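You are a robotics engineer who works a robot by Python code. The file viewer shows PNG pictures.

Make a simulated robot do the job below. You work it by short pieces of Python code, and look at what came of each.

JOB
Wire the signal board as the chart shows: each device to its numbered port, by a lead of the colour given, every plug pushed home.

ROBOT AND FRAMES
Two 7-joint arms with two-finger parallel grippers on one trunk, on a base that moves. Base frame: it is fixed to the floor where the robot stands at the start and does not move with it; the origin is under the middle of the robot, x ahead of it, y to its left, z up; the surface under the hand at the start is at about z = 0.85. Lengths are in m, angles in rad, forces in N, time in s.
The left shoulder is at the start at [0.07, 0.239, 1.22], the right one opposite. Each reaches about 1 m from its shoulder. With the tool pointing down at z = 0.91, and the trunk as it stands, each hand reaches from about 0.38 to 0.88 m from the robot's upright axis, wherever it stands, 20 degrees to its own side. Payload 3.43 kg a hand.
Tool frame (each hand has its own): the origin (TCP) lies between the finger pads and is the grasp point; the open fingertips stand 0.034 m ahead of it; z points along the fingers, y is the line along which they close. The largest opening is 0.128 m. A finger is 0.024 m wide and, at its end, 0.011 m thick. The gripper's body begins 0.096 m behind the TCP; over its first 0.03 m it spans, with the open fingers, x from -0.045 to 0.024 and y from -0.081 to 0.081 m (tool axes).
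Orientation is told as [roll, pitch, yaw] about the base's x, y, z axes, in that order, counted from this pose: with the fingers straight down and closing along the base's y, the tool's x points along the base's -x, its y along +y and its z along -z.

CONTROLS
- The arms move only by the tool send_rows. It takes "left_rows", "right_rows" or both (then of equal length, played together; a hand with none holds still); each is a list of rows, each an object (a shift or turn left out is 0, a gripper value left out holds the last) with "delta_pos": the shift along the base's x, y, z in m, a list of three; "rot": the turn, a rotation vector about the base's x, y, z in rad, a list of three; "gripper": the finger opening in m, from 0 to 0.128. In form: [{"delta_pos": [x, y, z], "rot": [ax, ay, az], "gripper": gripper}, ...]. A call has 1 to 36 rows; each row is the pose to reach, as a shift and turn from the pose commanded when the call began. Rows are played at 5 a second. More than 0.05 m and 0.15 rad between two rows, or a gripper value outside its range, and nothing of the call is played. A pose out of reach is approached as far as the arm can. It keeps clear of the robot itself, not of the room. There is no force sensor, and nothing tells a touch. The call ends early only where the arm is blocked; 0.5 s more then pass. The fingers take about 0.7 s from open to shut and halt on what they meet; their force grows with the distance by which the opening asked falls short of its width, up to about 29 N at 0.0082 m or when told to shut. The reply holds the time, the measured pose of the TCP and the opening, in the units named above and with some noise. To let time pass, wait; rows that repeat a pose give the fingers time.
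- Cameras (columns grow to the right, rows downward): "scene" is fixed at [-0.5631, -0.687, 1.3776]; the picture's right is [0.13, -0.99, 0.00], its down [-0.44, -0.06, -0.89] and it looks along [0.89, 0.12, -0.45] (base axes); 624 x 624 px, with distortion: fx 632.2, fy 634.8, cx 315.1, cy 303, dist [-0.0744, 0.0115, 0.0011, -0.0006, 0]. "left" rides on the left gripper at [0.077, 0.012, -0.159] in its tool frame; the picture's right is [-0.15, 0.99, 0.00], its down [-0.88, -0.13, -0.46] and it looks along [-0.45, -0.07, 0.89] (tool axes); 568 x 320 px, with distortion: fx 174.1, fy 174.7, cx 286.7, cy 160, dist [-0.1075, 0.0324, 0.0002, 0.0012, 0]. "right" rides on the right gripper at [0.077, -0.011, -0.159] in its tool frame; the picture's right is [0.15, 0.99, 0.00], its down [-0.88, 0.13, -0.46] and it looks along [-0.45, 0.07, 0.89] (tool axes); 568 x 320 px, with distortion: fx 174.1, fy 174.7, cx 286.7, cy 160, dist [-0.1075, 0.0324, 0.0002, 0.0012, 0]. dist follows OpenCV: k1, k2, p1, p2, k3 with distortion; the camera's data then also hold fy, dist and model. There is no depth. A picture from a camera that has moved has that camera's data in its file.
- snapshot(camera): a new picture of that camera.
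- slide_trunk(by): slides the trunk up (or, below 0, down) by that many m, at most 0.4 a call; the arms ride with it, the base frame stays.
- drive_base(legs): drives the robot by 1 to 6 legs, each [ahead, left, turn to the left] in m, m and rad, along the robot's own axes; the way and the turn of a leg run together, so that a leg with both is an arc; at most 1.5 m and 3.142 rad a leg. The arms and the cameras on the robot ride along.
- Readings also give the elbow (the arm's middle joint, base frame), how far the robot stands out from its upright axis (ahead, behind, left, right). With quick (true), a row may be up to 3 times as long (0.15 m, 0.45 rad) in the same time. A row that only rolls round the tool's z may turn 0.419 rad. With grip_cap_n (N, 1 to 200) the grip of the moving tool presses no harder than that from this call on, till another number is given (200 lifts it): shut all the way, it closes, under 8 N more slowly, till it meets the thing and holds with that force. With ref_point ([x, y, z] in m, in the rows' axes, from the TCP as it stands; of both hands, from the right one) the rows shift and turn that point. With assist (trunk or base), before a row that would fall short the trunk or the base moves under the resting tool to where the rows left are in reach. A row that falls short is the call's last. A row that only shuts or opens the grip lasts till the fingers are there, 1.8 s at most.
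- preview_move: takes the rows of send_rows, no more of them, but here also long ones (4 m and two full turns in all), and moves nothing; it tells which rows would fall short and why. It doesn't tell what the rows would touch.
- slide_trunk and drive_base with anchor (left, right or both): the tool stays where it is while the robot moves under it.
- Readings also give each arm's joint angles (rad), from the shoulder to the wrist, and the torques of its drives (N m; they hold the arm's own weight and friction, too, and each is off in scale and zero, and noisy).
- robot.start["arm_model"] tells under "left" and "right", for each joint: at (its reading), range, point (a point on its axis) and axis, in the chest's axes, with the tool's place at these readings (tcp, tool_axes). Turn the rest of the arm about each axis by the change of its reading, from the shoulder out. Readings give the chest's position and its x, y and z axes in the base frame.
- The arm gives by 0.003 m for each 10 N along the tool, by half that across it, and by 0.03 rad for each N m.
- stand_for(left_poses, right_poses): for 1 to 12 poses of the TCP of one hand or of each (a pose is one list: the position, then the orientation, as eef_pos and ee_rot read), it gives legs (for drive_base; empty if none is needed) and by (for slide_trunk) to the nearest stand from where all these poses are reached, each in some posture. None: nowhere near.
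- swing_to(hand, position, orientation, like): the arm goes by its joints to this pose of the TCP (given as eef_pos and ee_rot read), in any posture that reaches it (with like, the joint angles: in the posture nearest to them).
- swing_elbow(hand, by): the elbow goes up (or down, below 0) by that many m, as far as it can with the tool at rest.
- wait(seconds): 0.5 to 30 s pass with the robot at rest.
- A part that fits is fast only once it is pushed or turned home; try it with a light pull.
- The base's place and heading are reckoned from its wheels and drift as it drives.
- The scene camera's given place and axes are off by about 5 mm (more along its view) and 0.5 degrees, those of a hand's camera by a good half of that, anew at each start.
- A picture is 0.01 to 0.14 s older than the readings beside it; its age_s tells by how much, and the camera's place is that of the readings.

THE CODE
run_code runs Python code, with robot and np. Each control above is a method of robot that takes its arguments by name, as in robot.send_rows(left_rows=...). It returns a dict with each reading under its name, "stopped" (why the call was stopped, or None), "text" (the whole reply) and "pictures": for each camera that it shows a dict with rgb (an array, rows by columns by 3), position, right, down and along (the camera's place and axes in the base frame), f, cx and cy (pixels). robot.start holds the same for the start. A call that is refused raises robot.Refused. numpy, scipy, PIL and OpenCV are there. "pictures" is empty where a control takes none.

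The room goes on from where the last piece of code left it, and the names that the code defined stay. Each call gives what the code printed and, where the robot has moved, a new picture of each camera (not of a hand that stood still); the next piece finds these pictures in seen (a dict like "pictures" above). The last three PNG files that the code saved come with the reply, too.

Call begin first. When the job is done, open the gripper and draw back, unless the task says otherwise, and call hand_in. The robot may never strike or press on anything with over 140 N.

Request:
begin()

```text
The code runs in /workdir/runs/start0.
clock: 0.0
left_eef_pos: [0.5657, 0.0795, 1.1463]
left_ee_rot: [0.002, 0.001, -0.001]
left_width: 0.128
left_joint angles: [1.742, 0.436, -1.358, 1.759, -1.361, 1.817, -1.775]
left_joint torques: [26.83, -2.77, 8.45, -2.08, -0.21, -0.04, -0.49]
left_elbow: [0.4679, 0.3915, 1.2938]
right_eef_pos: [0.4239, -0.3884, 1.2016]
right_ee_rot: [0.001, 0.003, -0.001]
right_width: 0.1281
right_joint angles: [-0.178, 2.176, 0.443, 2.121, -0.953, 1.435, -2.443]
right_joint torques: [13.35, 13.77, 5.27, -4.35, 0.09, 0.16, 0.0]
right_elbow: [0.1444, -0.584, 1.4646]
trunk travel left (down, up): [-0.7, 0.24]
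robot x, y, heading: [-0.0001, -0.0005, -0.002]
stands out: [0.613, 0.299, 0.462, 0.674]
chest position: [0.0048, -0.0011, 1.2193]
chest axes: [[1.0, 0.0, -0.0035], [0.0, 1.0, 0.0011], [0.0035, -0.0011, 1.0]]
at 0 s; pictures: scene, right, left
```

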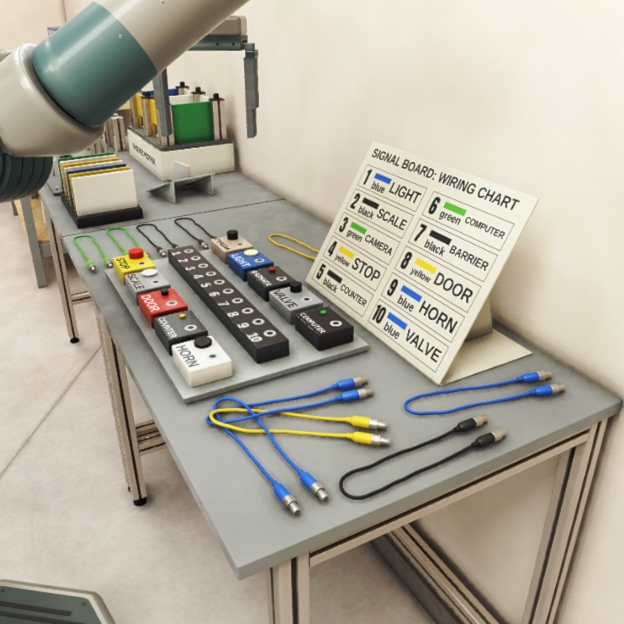

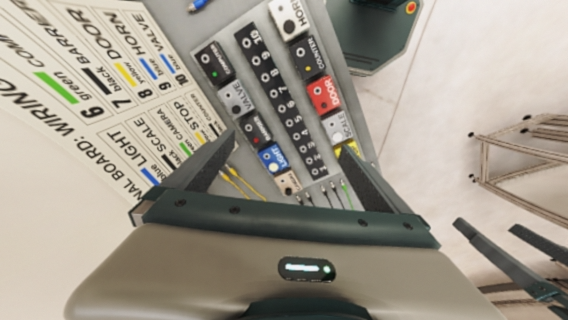

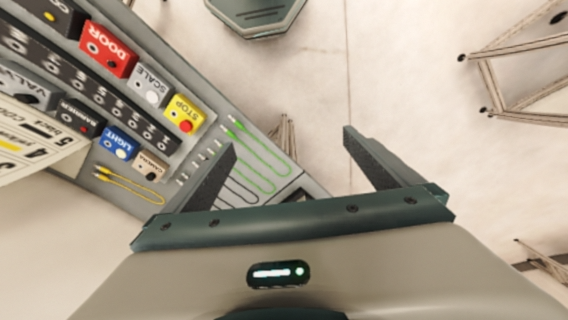

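```python
import numpy as np, cv2, json
from PIL import Image
s=robot.start
for k,v in s.items():
    if k not in('pictures','text'): print(k,v)
for k,p in s['pictures'].items():
    print(k,{a:b for a,b in p.items() if a!='rgb'})
im=s['pictures']['scene']['rgb']
Image.fromarray(im).resize((1560,1560),Image.LANCZOS).save('s.png')
print([m for m in dir(robot) if not m.startswith('_')])
```

```text
stopped None
clock 0.0
left_eef_pos [0.5657, 0.0795, 1.1463]
left_ee_rot [0.002, 0.001, -0.001]
left_width 0.128
left_joint angles [1.742, 0.436, -1.358, 1.759, -1.361, 1.817, -1.775]
left_joint torques [26.83, -2.77, 8.45, -2.08, -0.21, -0.04, -0.49]
left_elbow [0.4679, 0.3915, 1.2938]
right_eef_pos [0.4239, -0.3884, 1.2016]
right_ee_rot [0.001, 0.003, -0.001]
right_width 0.1281
right_joint angles [-0.178, 2.176, 0.443, 2.121, -0.953, 1.435, -2.443]
right_joint torques [13.35, 13.77, 5.27, -4.35, 0.09, 0.16, 0.0]
right_elbow [0.1444, -0.584, 1.4646]
trunk travel left (down, up) [-0.7, 0.24]
robot x, y, heading [-0.0001, -0.0005, -0.002]
stands out [0.613, 0.299, 0.462, 0.674]
chest position [0.0048, -0.0011, 1.2193]
chest axes [[1.0, 0.0, -0.0035], [0.0, 1.0, 0.0011], [0.0035, -0.0011, 1.0]]
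arm_model {'left': {'at': [1.74166, 0.43651, -1.35752, 1.75964, -1.36153, 1.81759, -1.77535], 'range': [[-1.15192, 2.96706], [-0.40143, 2.56563], [-2.56563, 2.56563], [0.03491, 2.51327], [-2.86234, 2.86234], [-2.00713, 2.00713], [-3.00197, 3.00197]], 'point': [[0.0658, 0.1647, 0.0004], [0.0658, 0.2408, 0.0003], [0.1805, 0.2952, 0.0205], [0.4602, 0.3931, 0.0767], [0.5122, 0.299, 0.11], [0.5571, 0.0818, 0.1665], [0.5574, 0.0817, 0.1115]], 'axis': [[0.0, -1.0, 0.0011], [-0.1735, 0.0011, 0.9848], [-0.8925, -0.423, -0.1568], [0.2577, -0.1929, -0.9468], [-0.1962, 0.949, -0.2468], [0.979, 0.2038, 0.0055], [-0.0059, 0.0013, 1.0]], 'slides': [False, False, False, False, False, False, False], 'tcp': [0.5585, 0.0815, -0.0695], 'tool_axes': [[-1.0, -0.0007, -0.0059], [-0.0007, 1.0, -0.0013], [0.0059, -0.0013, -1.0]]}, 'right': {'at': [-0.17767, 2.1766, 0.44262, 2.11988, -0.9526, 1.43536, -2.44346], 'range': [[-1.15192, 2.96706], [-0.40143, 2.56563], [-2.56563, 2.56563], [0.03491, 2.51327], [-2.86234, 2.86234], [-2.00713, 2.00713], [-3.00197, 3.00197]], 'point': [[0.0658, -0.1619, 0.0008], [0.0658, -0.2381, 0.0009], [0.0784, -0.3437, 0.073], [0.1391, -0.582, 0.2477], [0.2399, -0.5321, 0.2524], [0.4138, -0.3863, 0.2224], [0.4141, -0.3864, 0.1674]], 'axis': [[0.0, -1.0, 0.0011], [-0.9849, 0.0002, 0.1734], [0.0987, -0.8214, 0.5617], [-0.293, 0.5154, 0.8053], [0.7597, 0.6369, -0.1312], [-0.6429, 0.7659, -0.0044], [0.0058, -0.0009, -1.0]], 'slides': [False, False, False, False, False, False, False], 'tcp': [0.4151, -0.3866, -0.0136], 'tool_axes': [[-1.0, -0.0002, -0.0058], [-0.0002, 1.0, -0.0009], [0.0058, -0.0009, -1.0]]}}
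scene {'position': array([-0.5631, -0.687 ,  1.3776]), 'right': array([ 0.1323, -0.9912,  0.    ]), 'down': array([-0.4438, -0.0592, -0.8942]), 'along': array([ 0.8863,  0.1183, -0.4477]), 'f': 632.2, 'cx': 315.1, 'cy': 303.0, 'fy': 634.8, 'dist': array([-0.0744,  0.0115,  0.0011, -0.0006,  0.    ]), 'model': 'radial', 'age_s': 0.041}
right {'position': array([ 0.3458, -0.4008,  1.359 ]), 'right': array([-1.475e-01,  9.891e-01,  4.000e-04]), 'down': array([0.8808, 0.1312, 0.455 ]), 'along': array([ 0.4499,  0.0675, -0.8905]), 'f': 174.1, 'cx': 286.7, 'cy': 160.0, 'fy': 174.7, 'dist': array([-0.1075,  0.0324,  0.0002,  0.0012,  0.    ]), 'model': 'radial', 'age_s': 0.034}
left {'position': array([0.4893, 0.0902, 1.3051]), 'right': array([0.1461, 0.9892, 0.0026]), 'down': array([ 0.881 , -0.1314,  0.4545]), 'along': array([ 0.4499, -0.0642, -0.8908]), 'f': 174.1, 'cx': 286.7, 'cy': 160.0, 'fy': 174.7, 'dist': array([-0.1075,  0.0324,  0.0002,  0.0012,  0.    ]), 'model': 'radial', 'age_s': 0.047}
['Refused', 'start']
at 0 s; pictures: s.png
```

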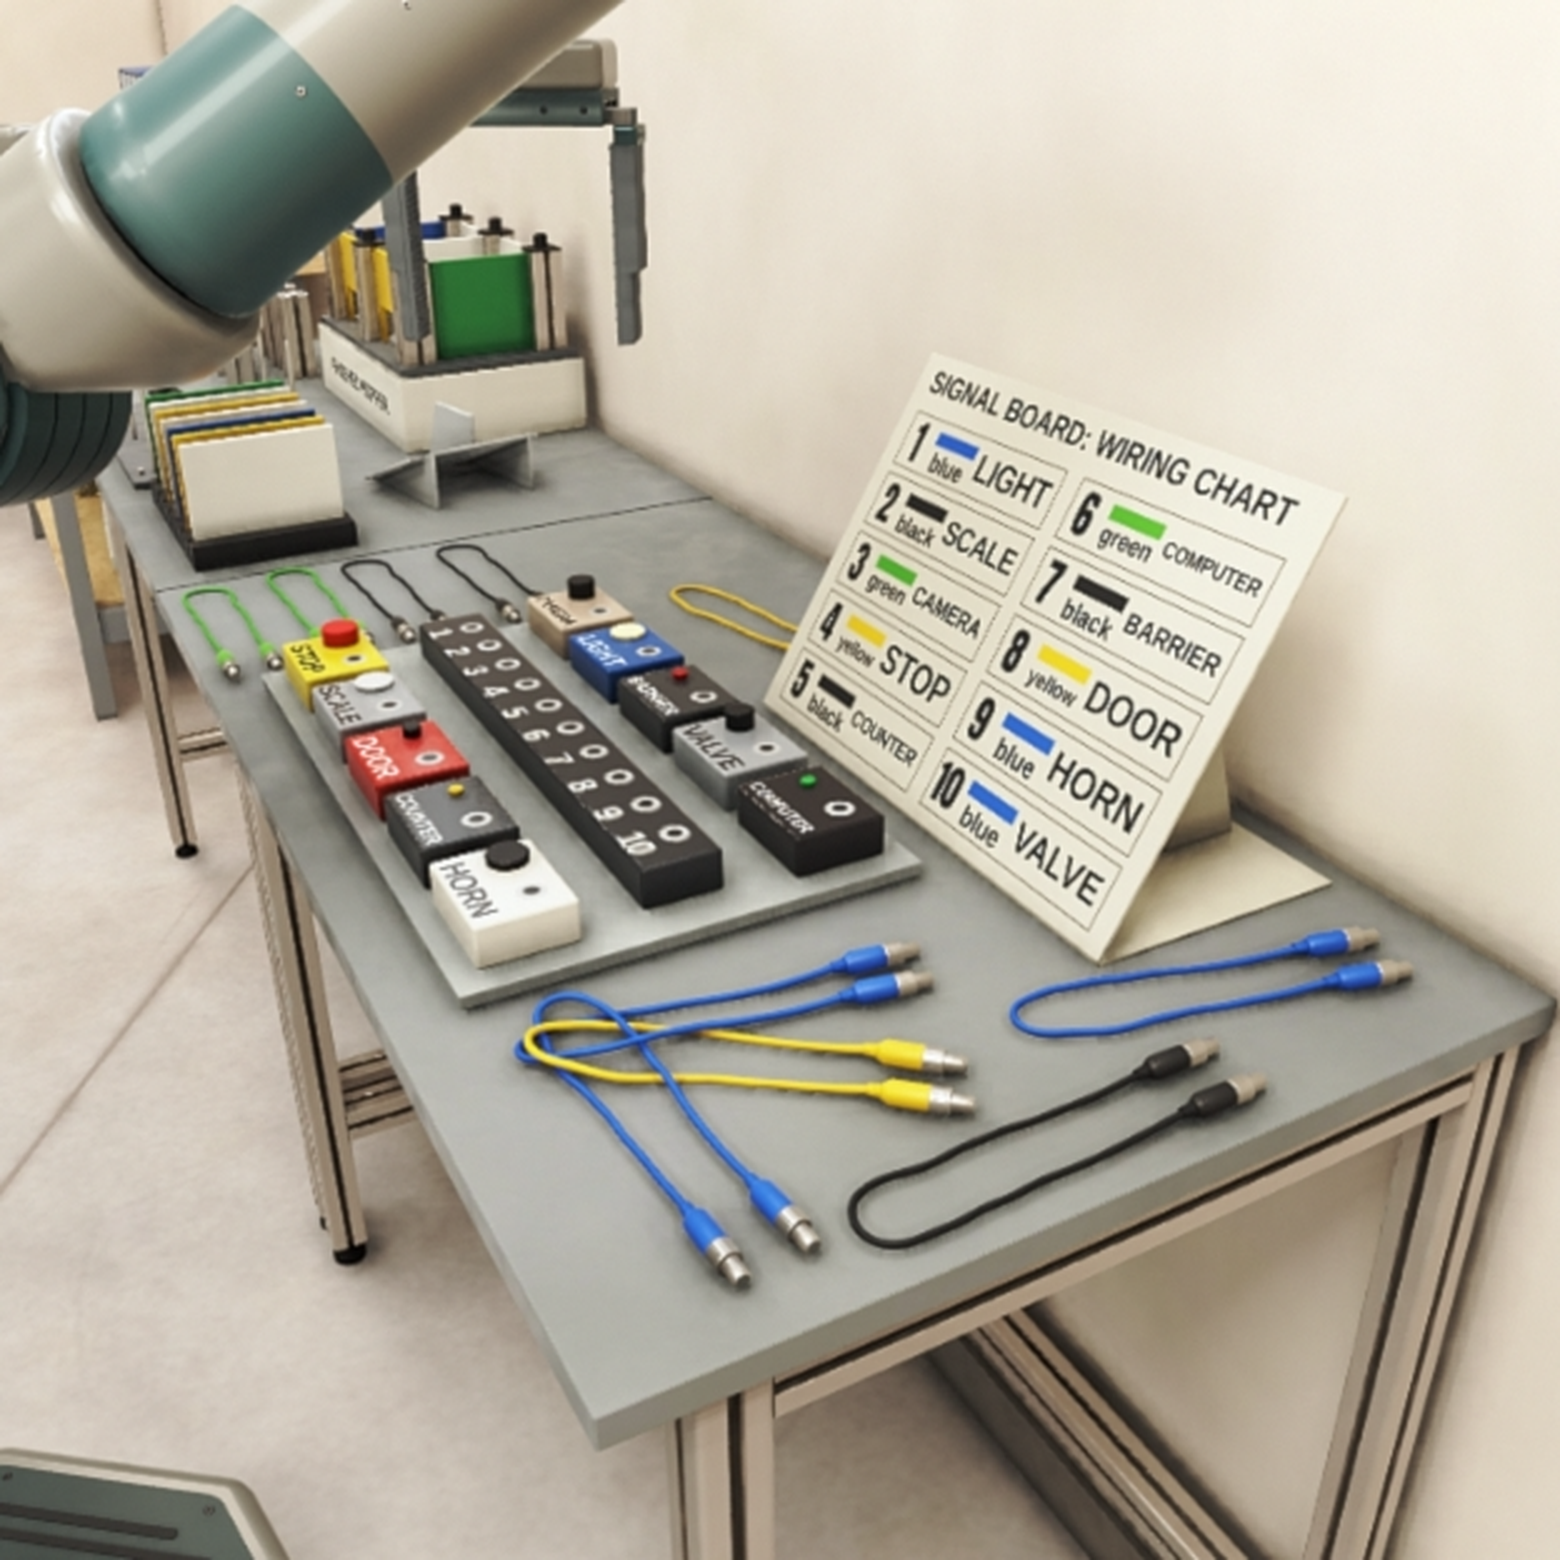

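```python
import time
from scipy.spatial.transform import Rotation as Rot
np.set_printoptions(precision=4,suppress=True,linewidth=150)
def camKD(p):
    K=np.array([[p['f'],0,p['cx']],[0,p['fy'],p['cy']],[0,0,1.]]); return K,np.array(p['dist'],float)
def camR(p):
    R=np.array([p['right'],p['down'],p['along']],float)
    U,_,Vt=np.linalg.svd(R); return U@Vt   # world->cam
def proj(p,P):
    P=np.asarray(P,float); sh=P.shape[:-1]; P=P.reshape(-1,3)
    c=(P-np.asarray(p['position']))@camR(p).T
    z=np.maximum(c[:,2],1e-6); x=c[:,0]/z;y=c[:,1]/z
    k1,k2,p1,p2,k3=p['dist']; r2=x*x+y*y
    g=1+k1*r2+k2*r2*r2+k3*r2**3
    xd=x*g+2*p1*x*y+p2*(r2+2*x*x); yd=y*g+p1*(r2+2*y*y)+2*p2*x*y
    uv=np.stack([p['f']*xd+p['cx'],p['fy']*yd+p['cy']],-1)
    uv[(c[:,2]<1e-3)|(r2>9)]=-1e4
    return uv.reshape(sh+(2,))
def ray(p,uv):
    K,D=camKD(p); uv=np.asarray(uv,float); sh=uv.shape[:-1]
    n=cv2.undistortPointsIter(uv.reshape(-1,1,2),K,D,None,None,(cv2.TERM_CRITERIA_COUNT|cv2.TERM_CRITERIA_EPS,100,1e-9)).reshape(-1,2)
    d=np.c_[n,np.ones(len(n))]@camR(p); d/=np.linalg.norm(d,axis=1)[:,None]
    return d.reshape(sh+(3,))
def hit(p,uv,z):
    d=ray(p,uv); o=np.asarray(p['position']); t=(z-o[2])/d[...,2]
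    return o+d*t[...,None]
def tri(obs):
    A=np.zeros((3,3));b=np.zeros(3)
    for p,uv in obs:
        d=ray(p,uv);M=np.eye(3)-np.outer(d,d);A+=M;b+=M@np.asarray(p['position'])
    X=np.linalg.solve(A,b)
    return X,[np.round(proj(p,X)-uv,1).tolist() for p,uv in obs]
def ortho(p,x0,x1,y0,y1,z,res=0.001,grid=0.1):
    # picture: right=+x, up=+y
    xs=np.arange(x0,x1,res);ys=np.arange(y1,y0,-res)
    X,Y=np.meshgrid(xs,ys);uv=proj(p,np.stack([X,Y,np.full_like(X,z)],-1)).astype(np.float32)
    im=cv2.remap(p['rgb'],uv[...,0],uv[...,1],cv2.INTER_CUBIC)
    if grid:
        ov=im.copy()
        for x in np.arange(np.ceil(x0/grid)*grid,x1,grid):
            c=int(round((x-x0)/res));cv2.line(ov,(c,0),(c,im.shape[0]),(255,0,255),1);cv2.putText(im,'%.2f'%x,(c+2,12),0,0.4,(255,0,0),1);cv2.putText(ov,'%.2f'%x,(c+2,12),0,0.4,(255,0,0),1)
        for y in np.arange(np.ceil(y0/grid)*grid,y1,grid):
            r=int(round((y1-y)/res));cv2.line(ov,(0,r),(im.shape[1],r),(255,0,255),1);cv2.putText(im,'%.2f'%y,(2,r-2),0,0.4,(255,0,0),1);cv2.putText(ov,'%.2f'%y,(2,r-2),0,0.4,(255,0,0),1)
        im=cv2.addWeighted(im,0.65,ov,0.35,0)
    return im
def save(im,n): Image.fromarray(im).save(n)
P0=robot.start['pictures']
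save(ortho(P0['scene'],-0.3,1.0,-1.15,0.05,0.85),'a.png')
save(ortho(P0['right'],-0.3,1.0,-1.15,0.05,0.85),'b.png')
save(ortho(P0['left'],-0.3,1.0,-1.15,0.05,0.85),'c.png')
```

```text
at 0 s; pictures: a.png, b.png, c.png
```

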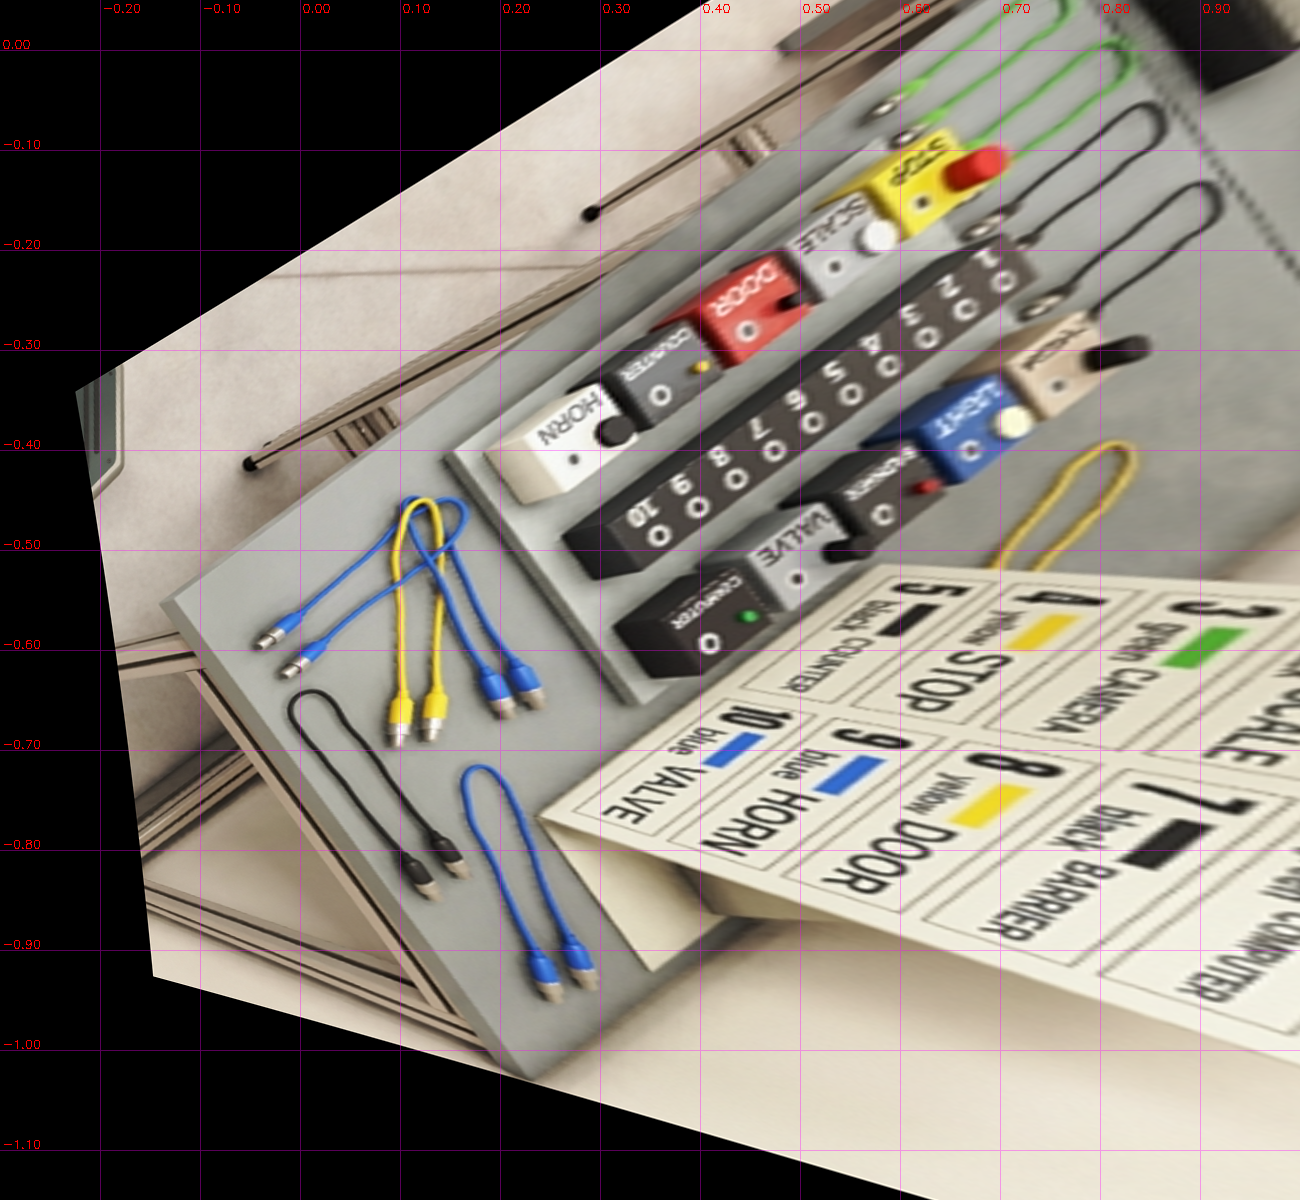

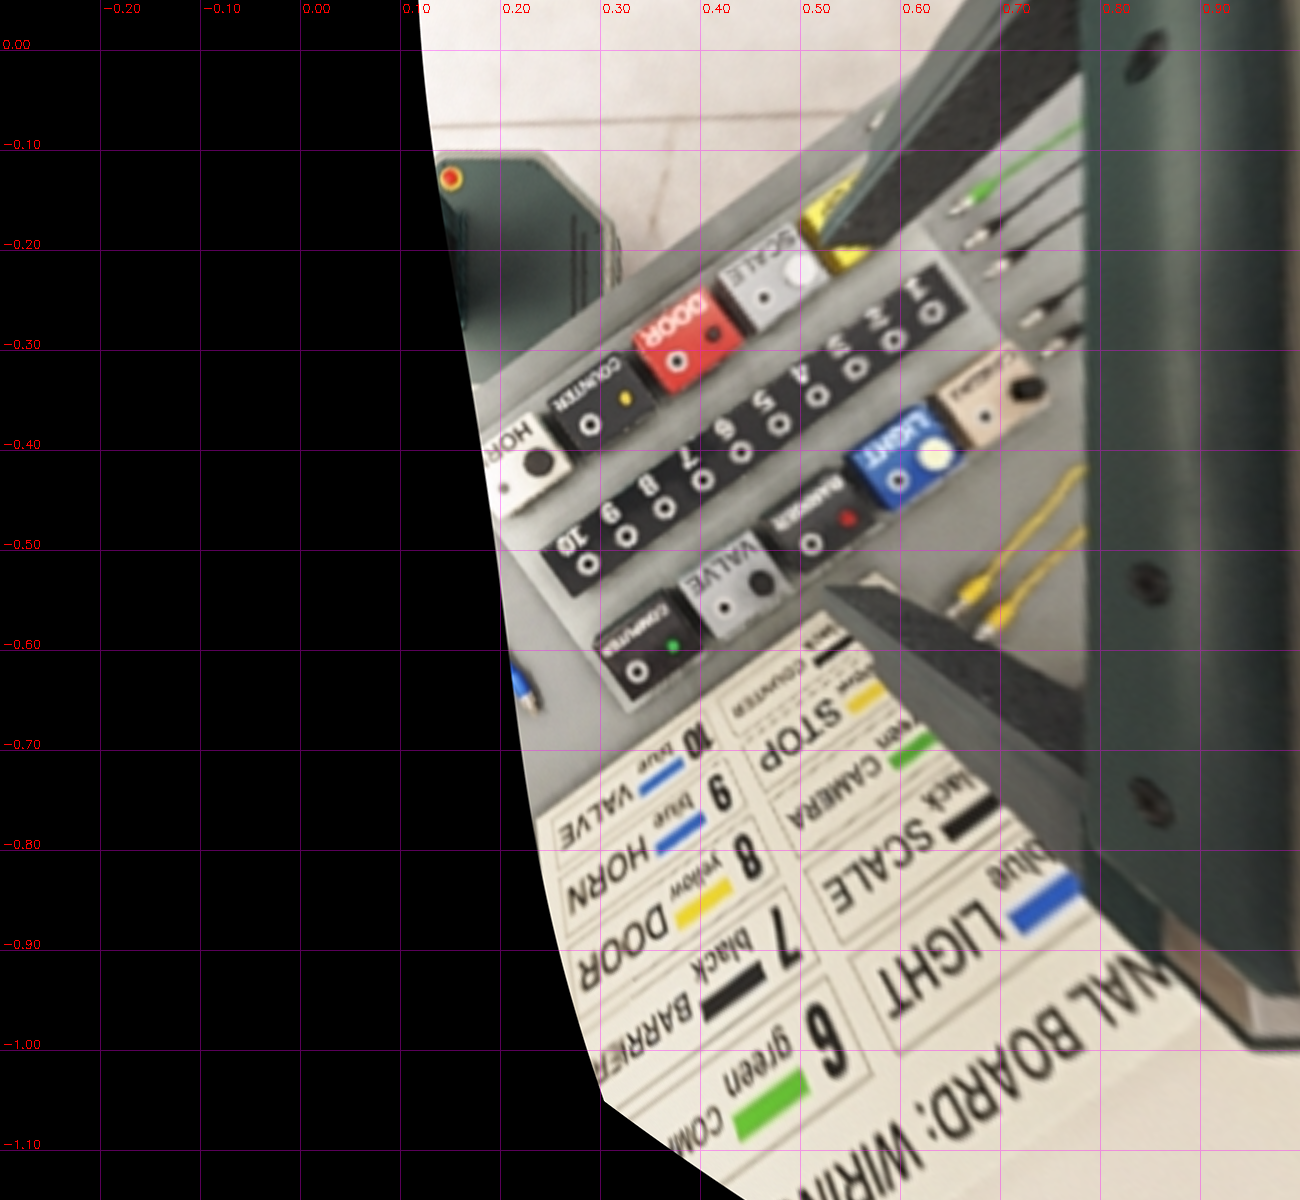

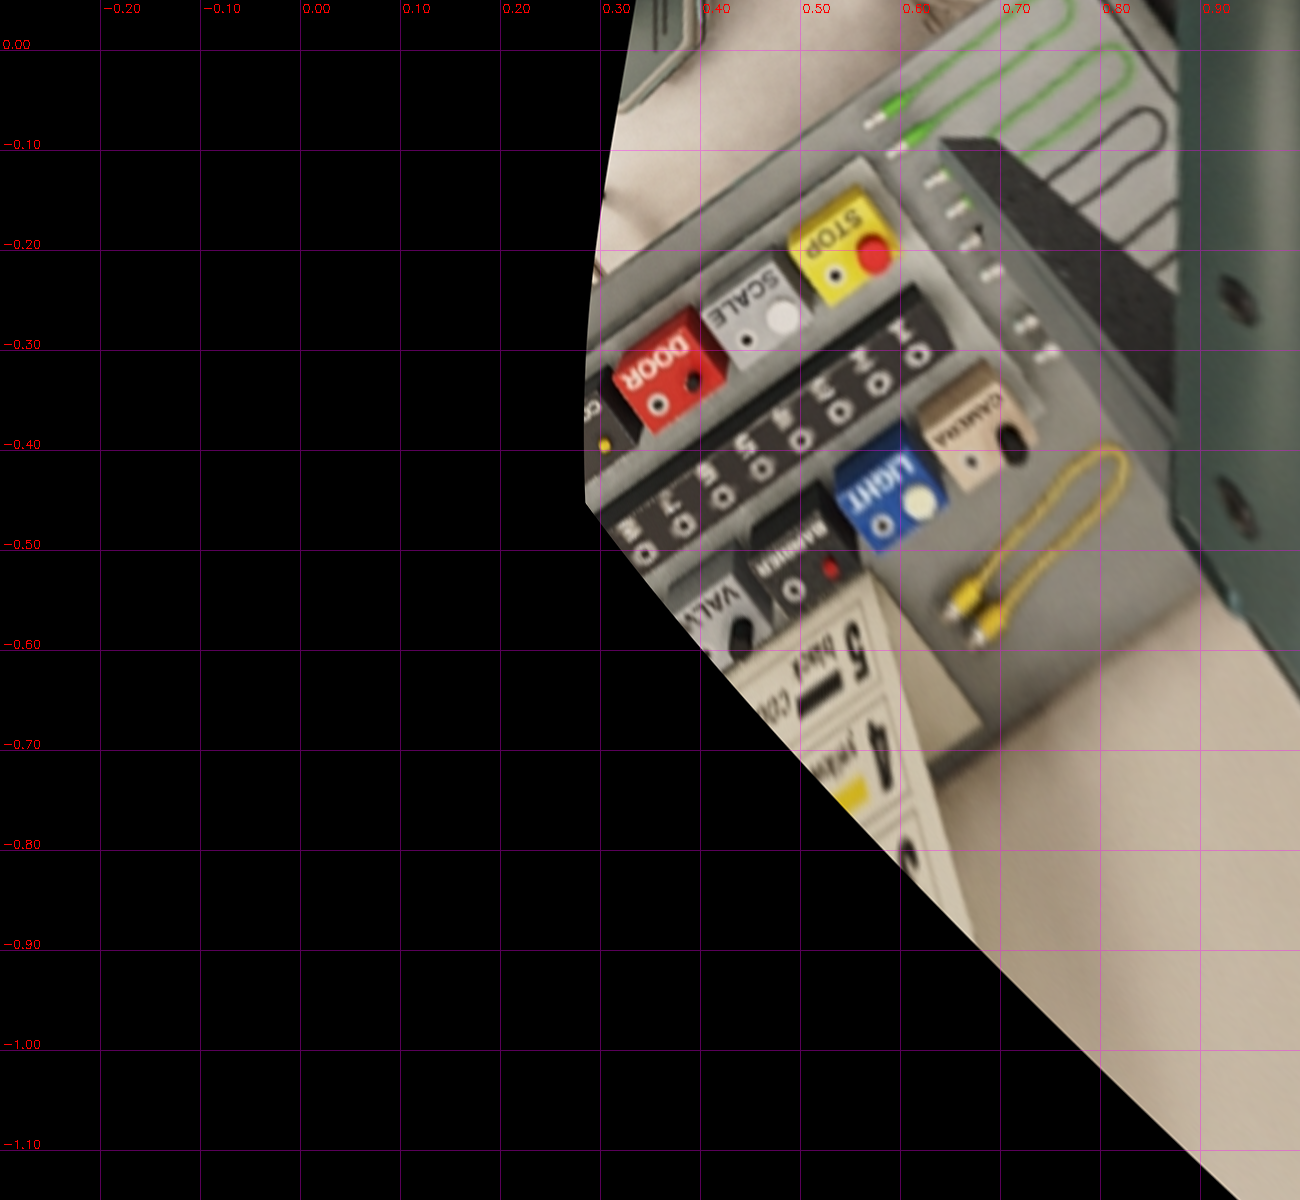

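```python
R0=np.diag([-1.,1,-1])
def rpy2R(r): return Rot.from_euler('xyz',r).as_matrix()@R0
def R2rpy(R): return Rot.from_matrix(R@R0).as_euler('xyz')
def Rz(a): return Rot.from_rotvec([0,0,a]).as_matrix()
def Ry(a): return Rot.from_rotvec([0,a,0]).as_matrix()
def Rx(a): return Rot.from_rotvec([a,0,0]).as_matrix()
ST={'last':robot.start}
def upd(r):
    if 'left_eef_pos' in r: ST['last']=r
    return r
def meas(h,r=None):
    r=r or ST['last']; return np.array(r[h+'_eef_pos'],float),rpy2R(r[h+'_ee_rot'])
r=robot.snapshot(camera='right')
print(r.keys()); print(r['text'])
r=upd(robot.drive_base(legs=[[0.02,0.2,0],[0,0,-0.9425]]))
print(r['text'])
```

```text
dict_keys(['stopped', 'text', 'taken', 'pictures'])
taken
clock: 4.2
left_eef_pos: [0.4152, -0.215, 1.1463]
left_ee_rot: [0.002, 0.001, -0.944]
left_width: 0.128
left_joint angles: [1.742, 0.436, -1.358, 1.758, -1.361, 1.819, -1.777]
left_joint torques: [27.25, -4.21, 8.54, -1.57, -0.23, -0.03, -0.4]
left_elbow: [0.6088, 0.0501, 1.2925]
right_eef_pos: [-0.0478, -0.3716, 1.2017]
right_ee_rot: [0.001, 0.002, -0.945]
right_width: 0.1281
right_joint angles: [-0.18, 2.176, 0.443, 2.119, -0.951, 1.435, -2.445]
right_joint torques: [14.4, 12.75, 5.3, -4.99, -0.05, 0.24, -0.13]
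right_elbow: [-0.3683, -0.2597, 1.4641]
trunk travel left (down, up): [-0.7, 0.24]
robot x, y, heading: [0.0155, 0.1978, -0.943]
stands out: [0.614, 0.299, 0.462, 0.673]
chest position: [0.022, 0.1953, 1.2193]
chest axes: [[0.5853, -0.8108, -0.0036], [0.8108, 0.5853, 0.0008], [0.0015, -0.0034, 1.0]]
at 4 s; pictures: scene, right, left
```

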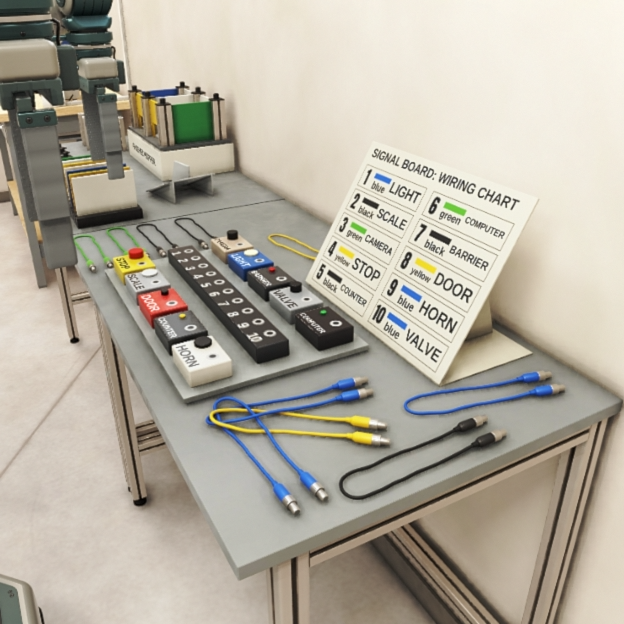

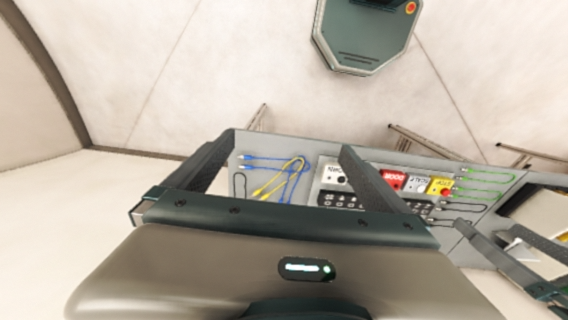

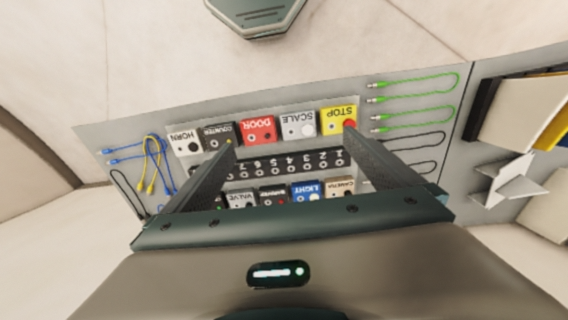

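```python
FR={'R':Rz(np.radians(-54)),'t':np.zeros(3)}   # table frame -> odometry frame
def toT(p,R=None):
    q=FR['R'].T@(np.asarray(p,float)-FR['t'])
    return q if R is None else (q,FR['R'].T@R)
def toO(p,R=None):
    q=FR['R']@np.asarray(p,float)+FR['t']
    return q if R is None else (q,FR['R']@R)
def picT(p):
    q=dict(p); q['position']=toT(p['position'])
    for k in('right','down','along'): q[k]=FR['R'].T@np.asarray(p[k],float)
    return q
def mT(h,r=None): return toT(*meas(h,r))
AM=robot.start['arm_model']
def fk(h,q,full=False):
    m=AM[h];R=np.eye(3);t=np.zeros(3);pts=[];axs=[]
    for i in range(7):
        a=np.array(m['axis'][i]);a=a/np.linalg.norm(a);p=np.array(m['point'][i])
        pts.append(R@p+t);axs.append(R@a)
        th=q[i]-m['at'][i];K=np.array([[0,-a[2],a[1]],[a[2],0,-a[0]],[-a[1],a[0],0]])
        Ri=np.eye(3)+np.sin(th)*K+(1-np.cos(th))*K@K
        t=t+R@(p-Ri@p);R=R@Ri
    P=R@np.array(m['tcp'])+t;RT=R@np.array(m['tool_axes']).T
    return (P,RT,np.array(pts),np.array(axs)) if full else (P,RT)
def chest(r=None):
    r=r or ST['last']; return toT(np.array(r['chest position']),np.array(r['chest axes']).T)
r=ST['last'];print(r['chest axes'])
L=[]
for i in range(8):
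    r=upd(robot.wait(seconds=0.5));L.append(r['left_eef_pos']+r['left_ee_rot']+r['left_joint angles']+r['left_joint torques'])
L=np.array(L);print(L.mean(0));print(L.std(0))
cp,cR=np.array(r['chest position']),np.array(r['chest axes'])
for h in('left','right'):
    P,RT=fk(h,r[h+'_joint angles']);print(cR@P+cp,cR.T@P+cp,r[h+'_eef_pos'])
print(r['left_eef_pos'],r['left_ee_rot'])
for i in range(4):
    p=robot.snapshot(camera='left')['pictures']['left'];print(p['position'],p['along'],p['right'])
```

```text
[[0.5853, -0.8108, -0.0036], [0.8108, 0.5853, 0.0008], [0.0015, -0.0034, 1.0]]
[ 0.4147 -0.2149  1.1465  0.002   0.001  -0.944   1.742   0.435  -1.358   1.758  -1.361   1.819  -1.775  26.4937 -3.0125  8.8537 -1.7263 -0.2313
 -0.0087 -0.5025]
[0.     0.     0.     0.     0.     0.     0.     0.     0.     0.     0.     0.     0.     0.4514 0.5581 0.3662 0.5364 0.053  0.028  0.0602]
[0.2832 0.6954 1.1502] [ 0.4146 -0.2096  1.148 ] [0.4147, -0.2149, 1.1465]
[0.5785 0.3049 1.2073] [-0.0488 -0.368   1.2036] [-0.0481, -0.3718, 1.2016]
[0.4147, -0.2149, 1.1465] [0.002, 0.001, -0.944]
[ 0.3794 -0.1459  1.3041] [ 0.2104 -0.4014 -0.8914] [0.8876 0.4606 0.0021]
[ 0.3794 -0.1459  1.3041] [ 0.2104 -0.4014 -0.8914] [0.8876 0.4606 0.0021]
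[ 0.3794 -0.1459  1.3041] [ 0.2104 -0.4014 -0.8914] [0.8876 0.4606 0.0021]
[ 0.3794 -0.1459  1.3041] [ 0.2104 -0.4014 -0.8914] [0.8876 0.4606 0.0021]
at 8 s; pictures: scene
```

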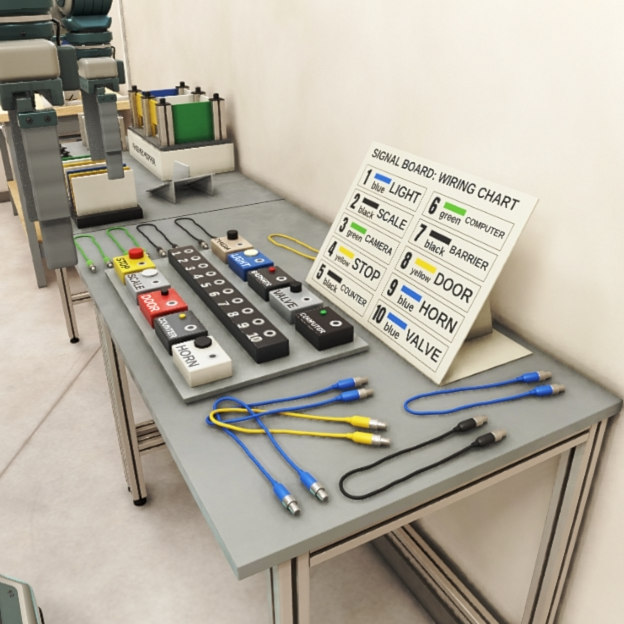

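```python
CMD={}
def resync(h=None):
    for k in ([h] if h else ['left','right']): CMD[k]=meas(k)
resync()
def cT(h): return toT(*CMD[h])
def rv(R): return Rot.from_matrix(R).as_rotvec()
def rm(v): return Rot.from_rotvec(v).as_matrix()
def path(h,wps,step,rstep):
    # wps: list of (pos,R) in T frame ; returns list of poses in odo frame
    p0,Ra=CMD[h];out=[]
    for p,R in wps:
        p1,Rb=toO(p,R);w=rv(Rb@Ra.T)
        n=max(1,int(np.ceil(max(np.linalg.norm(p1-p0)/step,np.linalg.norm(w)/rstep)-1e-9)))
        for i in range(1,n+1): out.append((p0+(p1-p0)*i/n,rm(w*i/n)@Ra))
        p0,Ra=p1,Rb
    return out
def resample(seq,start,n):
    if len(seq)==n: return seq
    full=[start]+seq;out=[]
    for i in range(1,n+1):
        s=i/n*len(seq);k=min(int(s),len(seq)-1);f=s-k
        a,b=full[k],full[k+1]
        out.append((a[0]+(b[0]-a[0])*f,rm(rv(b[1]@a[1].T)*f)@a[1]))
    return out
def mkrows(h,seq,g):
    p0,Ra=CMD[h];rows=[]
    for p,R in seq:
        d={'delta_pos':[float(x) for x in p-p0],'rot':[float(x) for x in rv(R@Ra.T)]}
        if g is not None: d['gripper']=float(g)
        rows.append(d)
    return rows
class Stop(Exception): pass
def play(seqs,g={},hold=1,strict=True,**kw):
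    n=max(len(s) for s in seqs.values())
    seqs={h:resample(s,CMD[h],n) for h,s in seqs.items()}
    seqs={h:s+[s[-1]]*hold for h,s in seqs.items()};n+=hold
    ch=int(np.ceil(n/np.ceil(n/20.))) if n>20 else n
    i=0
    while i<n:
        j=min(n,i+36)
        # keep each call's turn under 2.8 rad
        for h,s in seqs.items():
            acc=0;prev=CMD[h][1]
            for k in range(i,j):
                acc+=np.linalg.norm(rv(s[k][1]@prev.T));prev=s[k][1]
                if acc>2.9: j=k;break
        a={h+'_rows':mkrows(h,s[i:j],g.get(h)) for h,s in seqs.items()}
        r=upd(robot.send_rows(**a,**kw))
        if r['stopped']:
            print('STOPPED:',r['stopped']);
            for h in seqs: resync(h)
            if strict: raise Stop(r['stopped'])
            return r
        for h,s in seqs.items(): CMD[h]=s[j-1]
        i=j
    return r
def go(h,p=None,R=None,g=None,step=0.03,rstep=0.13,via=(),hold=1,**kw):
    c=cT(h);p=c[0] if p is None else np.asarray(p,float);R=c[1] if R is None else R
    return play({h:path(h,list(via)+[(p,R)],step,rstep)},{h:g},hold,**kw)
def go2(L,Rr,step=0.03,rstep=0.13,g={},hold=1,**kw):
    return play({'left':path('left',L,step,rstep),'right':path('right',Rr,step,rstep)},g,hold,**kw)
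def err(h):
    p,R=mT(h);c,Rc=cT(h);return np.round((p-c)*1000,1),np.round(rv(R@Rc.T),3)
def stat(h):
    p,R=mT(h);r=ST['last'];print(h,'p',p,'z',R[:,2],'x',R[:,0],'w',r[h+'_width'],'err',*err(h),'q',r[h+'_joint angles'],'elb',toT(r[h+'_elbow']))
def snap(c):
    r=robot.snapshot(camera=c);p=picT(r['pictures'][c]);p['cam']=c
    if c!='scene': p['tool']=mT(c);p['w']=ST['last'][c+'_width']
    return p
def TR(yaw,tilt,flip=False):
    # tool z leans by tilt (deg) from straight down toward heading yaw (deg); camera on the low side unless flip
    R=Rz(np.radians(yaw))@Ry(-np.radians(tilt))@R0
    return R@Rz(np.pi) if flip else R
def big(p,s=2.5,box=None):
    im=p['rgb'] if isinstance(p,dict) else p
    if box: im=im[box[1]:box[3],box[0]:box[2]]
    return cv2.resize(im,None,fx=s,fy=s,interpolation=cv2.INTER_CUBIC)
stat('left');stat('right')
r=go('left',[0.58,0.2,1.05],TR(0,15))
print(r['text'])
stat('left')
V=[snap('left')]
save(big(V[-1]),'a.png')
```

```text
left p [0.4176 0.2092 1.1465] z [-0.001  0.002 -1.   ] x [-1.      0.0015  0.001 ] w 0.128 err [0. 0. 0.] [0. 0. 0.] q [1.742, 0.435, -1.358, 1.758, -1.361, 1.819, -1.775] elb [0.3173 0.522  1.2925]
right p [ 0.2725 -0.2575  1.2016] z [-0.001  0.    -1.   ] x [-1.      0.0005  0.001 ] w 0.1281 err [0. 0. 0.] [0. 0. 0.] q [-0.178, 2.176, 0.442, 2.119, -0.953, 1.436, -2.445] elb [-0.0064 -0.4506  1.4641]
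clock: 10.8
left_eef_pos: [0.5054, -0.3511, 1.0489]
left_ee_rot: [0.001, -0.263, -0.944]
left_width: 0.128
left_joint angles: [1.651, 0.353, -1.532, 1.443, -1.74, 1.524, -2.049]
left_joint torques: [30.96, -2.61, 8.91, -0.51, -0.39, -0.15, -0.43]
left_elbow: [0.5926, 0.0163, 1.2549]
right_eef_pos: [-0.0482, -0.3719, 1.2016]
right_ee_rot: [0.0, 0.001, -0.943]
right_width: 0.1281
right_joint angles: [-0.176, 2.176, 0.443, 2.117, -0.949, 1.438, -2.445]
right_joint torques: [14.1, 13.32, 5.08, -4.71, 0.09, 0.21, 0.01]
right_elbow: [-0.3697, -0.2587, 1.4639]
left joints allow a turn about the tool's z of: [0.873, -5.236]
trunk travel left (down, up): [-0.7, 0.24]
robot x, y, heading: [0.0155, 0.1978, -0.941]
stands out: [0.751, 0.299, 0.427, 0.674]
chest position: [0.0207, 0.195, 1.2176]
chest axes: [[0.5858, -0.8105, -0.0038], [0.8105, 0.5858, 0.0012], [0.0012, -0.0038, 1.0]]
left p [0.5811 0.2025 1.0489] z [ 0.26    0.0006 -0.9656] x [-0.9656  0.0015 -0.26  ] w 0.128 err [ 1.1  2.5 -1.1] [ 0.001 -0.001 -0.001] q [1.651, 0.353, -1.532, 1.443, -1.74, 1.524, -2.049] elb [0.3351 0.489  1.2549]
at 11 s; pictures: scene, left, a.png
```

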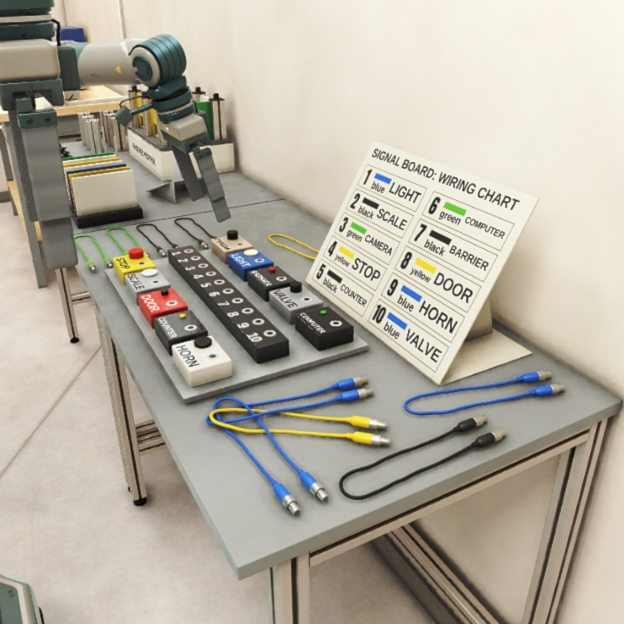

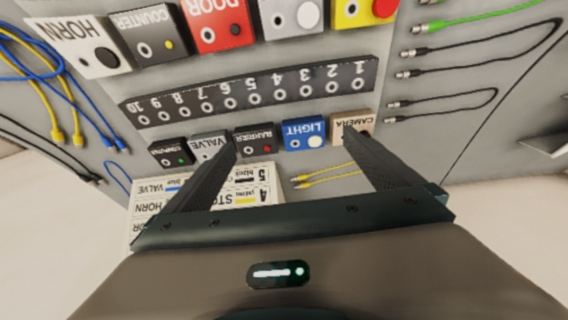

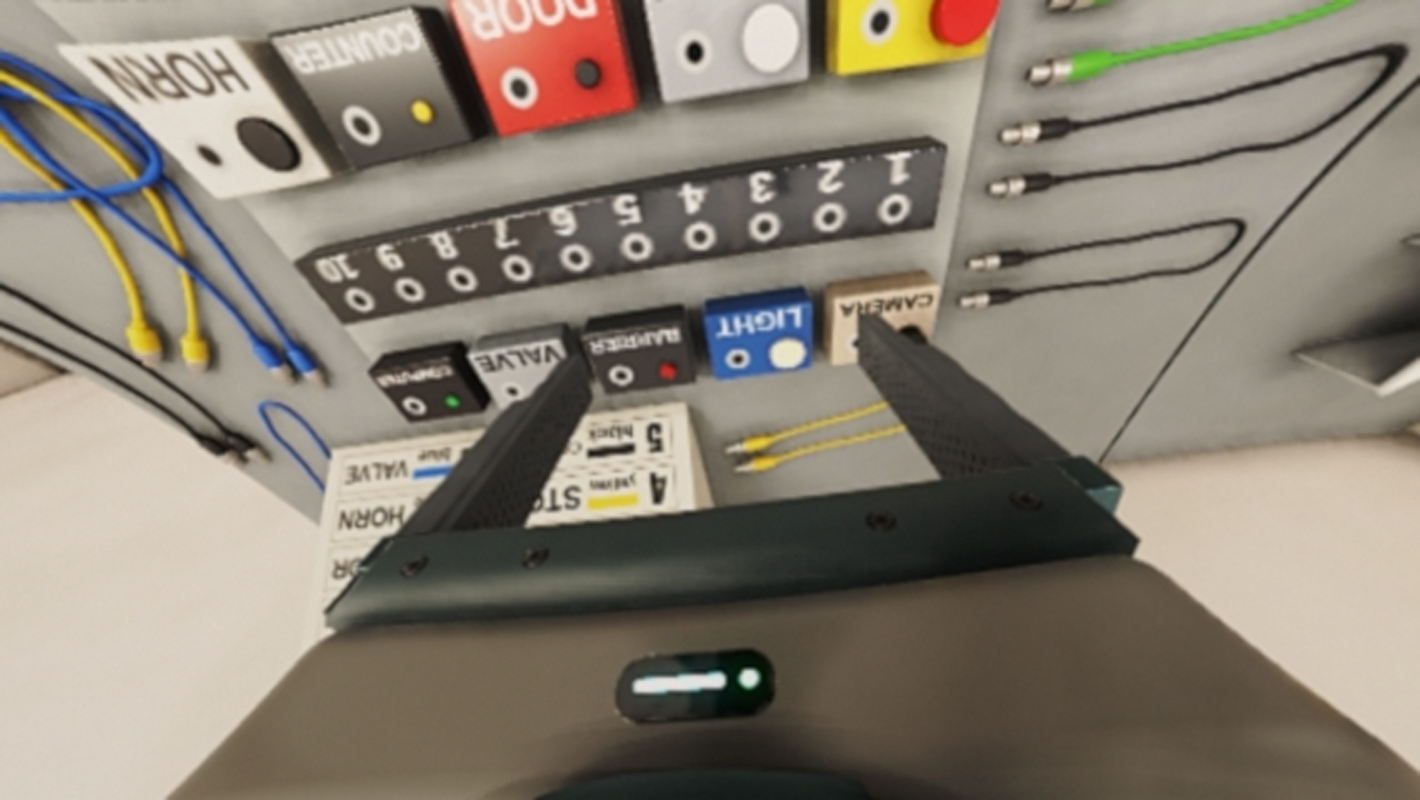

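```python
def view(h,p,R,**k):
    go(h,p,R,**k); upd(robot.wait(seconds=0.5)); V.append(snap(h)); print(len(V)-1,*err(h),ST['last']['robot x, y, heading'],ST['last']['chest position'])
upd(robot.wait(seconds=0.5));print(err('left'))
view('left',[0.66,0.3,0.99],TR(0,0))
view('left',[0.66,0.15,0.99],TR(0,0))
view('left',[0.64,0.0,0.99],TR(-20,0))
view('left',[0.56,0.05,0.98],TR(-20,20))
view('left',[0.55,0.2,0.98],TR(0,40))
view('left',[0.58,0.3,0.98],TR(-45,30))
view('left',[0.58,0.2,0.98],TR(-90,30))
view('left',[0.6,0.3,1.08],TR(-40,0))
view('left',[0.62,0.45,0.96],TR(0,0))
def sheet(ims,nc=2):
    ims=[i['rgb'] if isinstance(i,dict) else i for i in ims]
    H=max(i.shape[0] for i in ims);W=max(i.shape[1] for i in ims)
    ims=[np.pad(i,((0,H-i.shape[0]),(0,W-i.shape[1]),(0,0))) for i in ims]
    while len(ims)%nc: ims.append(np.zeros_like(ims[0]))
    return np.vstack([np.hstack(ims[i:i+nc]) for i in range(0,len(ims),nc)])
save(sheet(V[1:9]),'a.png')
save(big(V[-1]),'b.png')
```

```text
(array([ 2.2,  4.3, -0.8]), array([ 0.001, -0.001, -0.001]))
1 [-2.1  1.6  1.5] [-0.001 -0.005 -0.003] [0.0155, 0.1978, -0.941] [0.021, 0.1948, 1.2176]
2 [1.5 3.2 0.7] [ 0.     0.001 -0.005] [0.0155, 0.1978, -0.941] [0.0201, 0.1937, 1.221]
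3 [ 19.  144.    0.7] [0.004 0.001 0.329] [0.0155, 0.1978, -0.941] [0.0207, 0.1936, 1.2217]
4 [ 14.4 145.5   1.7] [-0.103  0.043  0.312] [0.0155, 0.1978, -0.941] [0.0204, 0.1943, 1.2185]
5 [ 12.8 145.7   0.5] [-0.216 -0.001  0.25 ] [0.0155, 0.1978, -0.941] [0.0211, 0.1956, 1.2181]
6 [ 11.8 145.5  -1.1] [-0.118  0.115  0.301] [0.0155, 0.1978, -0.941] [0.0221, 0.1948, 1.2183]
7 [ 11.9 245.5  -1.1] [-0.068  0.158  1.084] [0.0155, 0.1978, -0.941] [0.0221, 0.1948, 1.2183]
8 [ 14.  244.3  -0.2] [ 0.271 -0.308  1.017] [0.0155, 0.1978, -0.941] [0.022, 0.1954, 1.2182]
9 [ 12.4 228.5  17.1] [ 0.437 -0.074  0.95 ] [0.0155, 0.1978, -0.941] [0.0195, 0.1941, 1.2184]
at 33 s; pictures: scene, left, a.png, b.png
```

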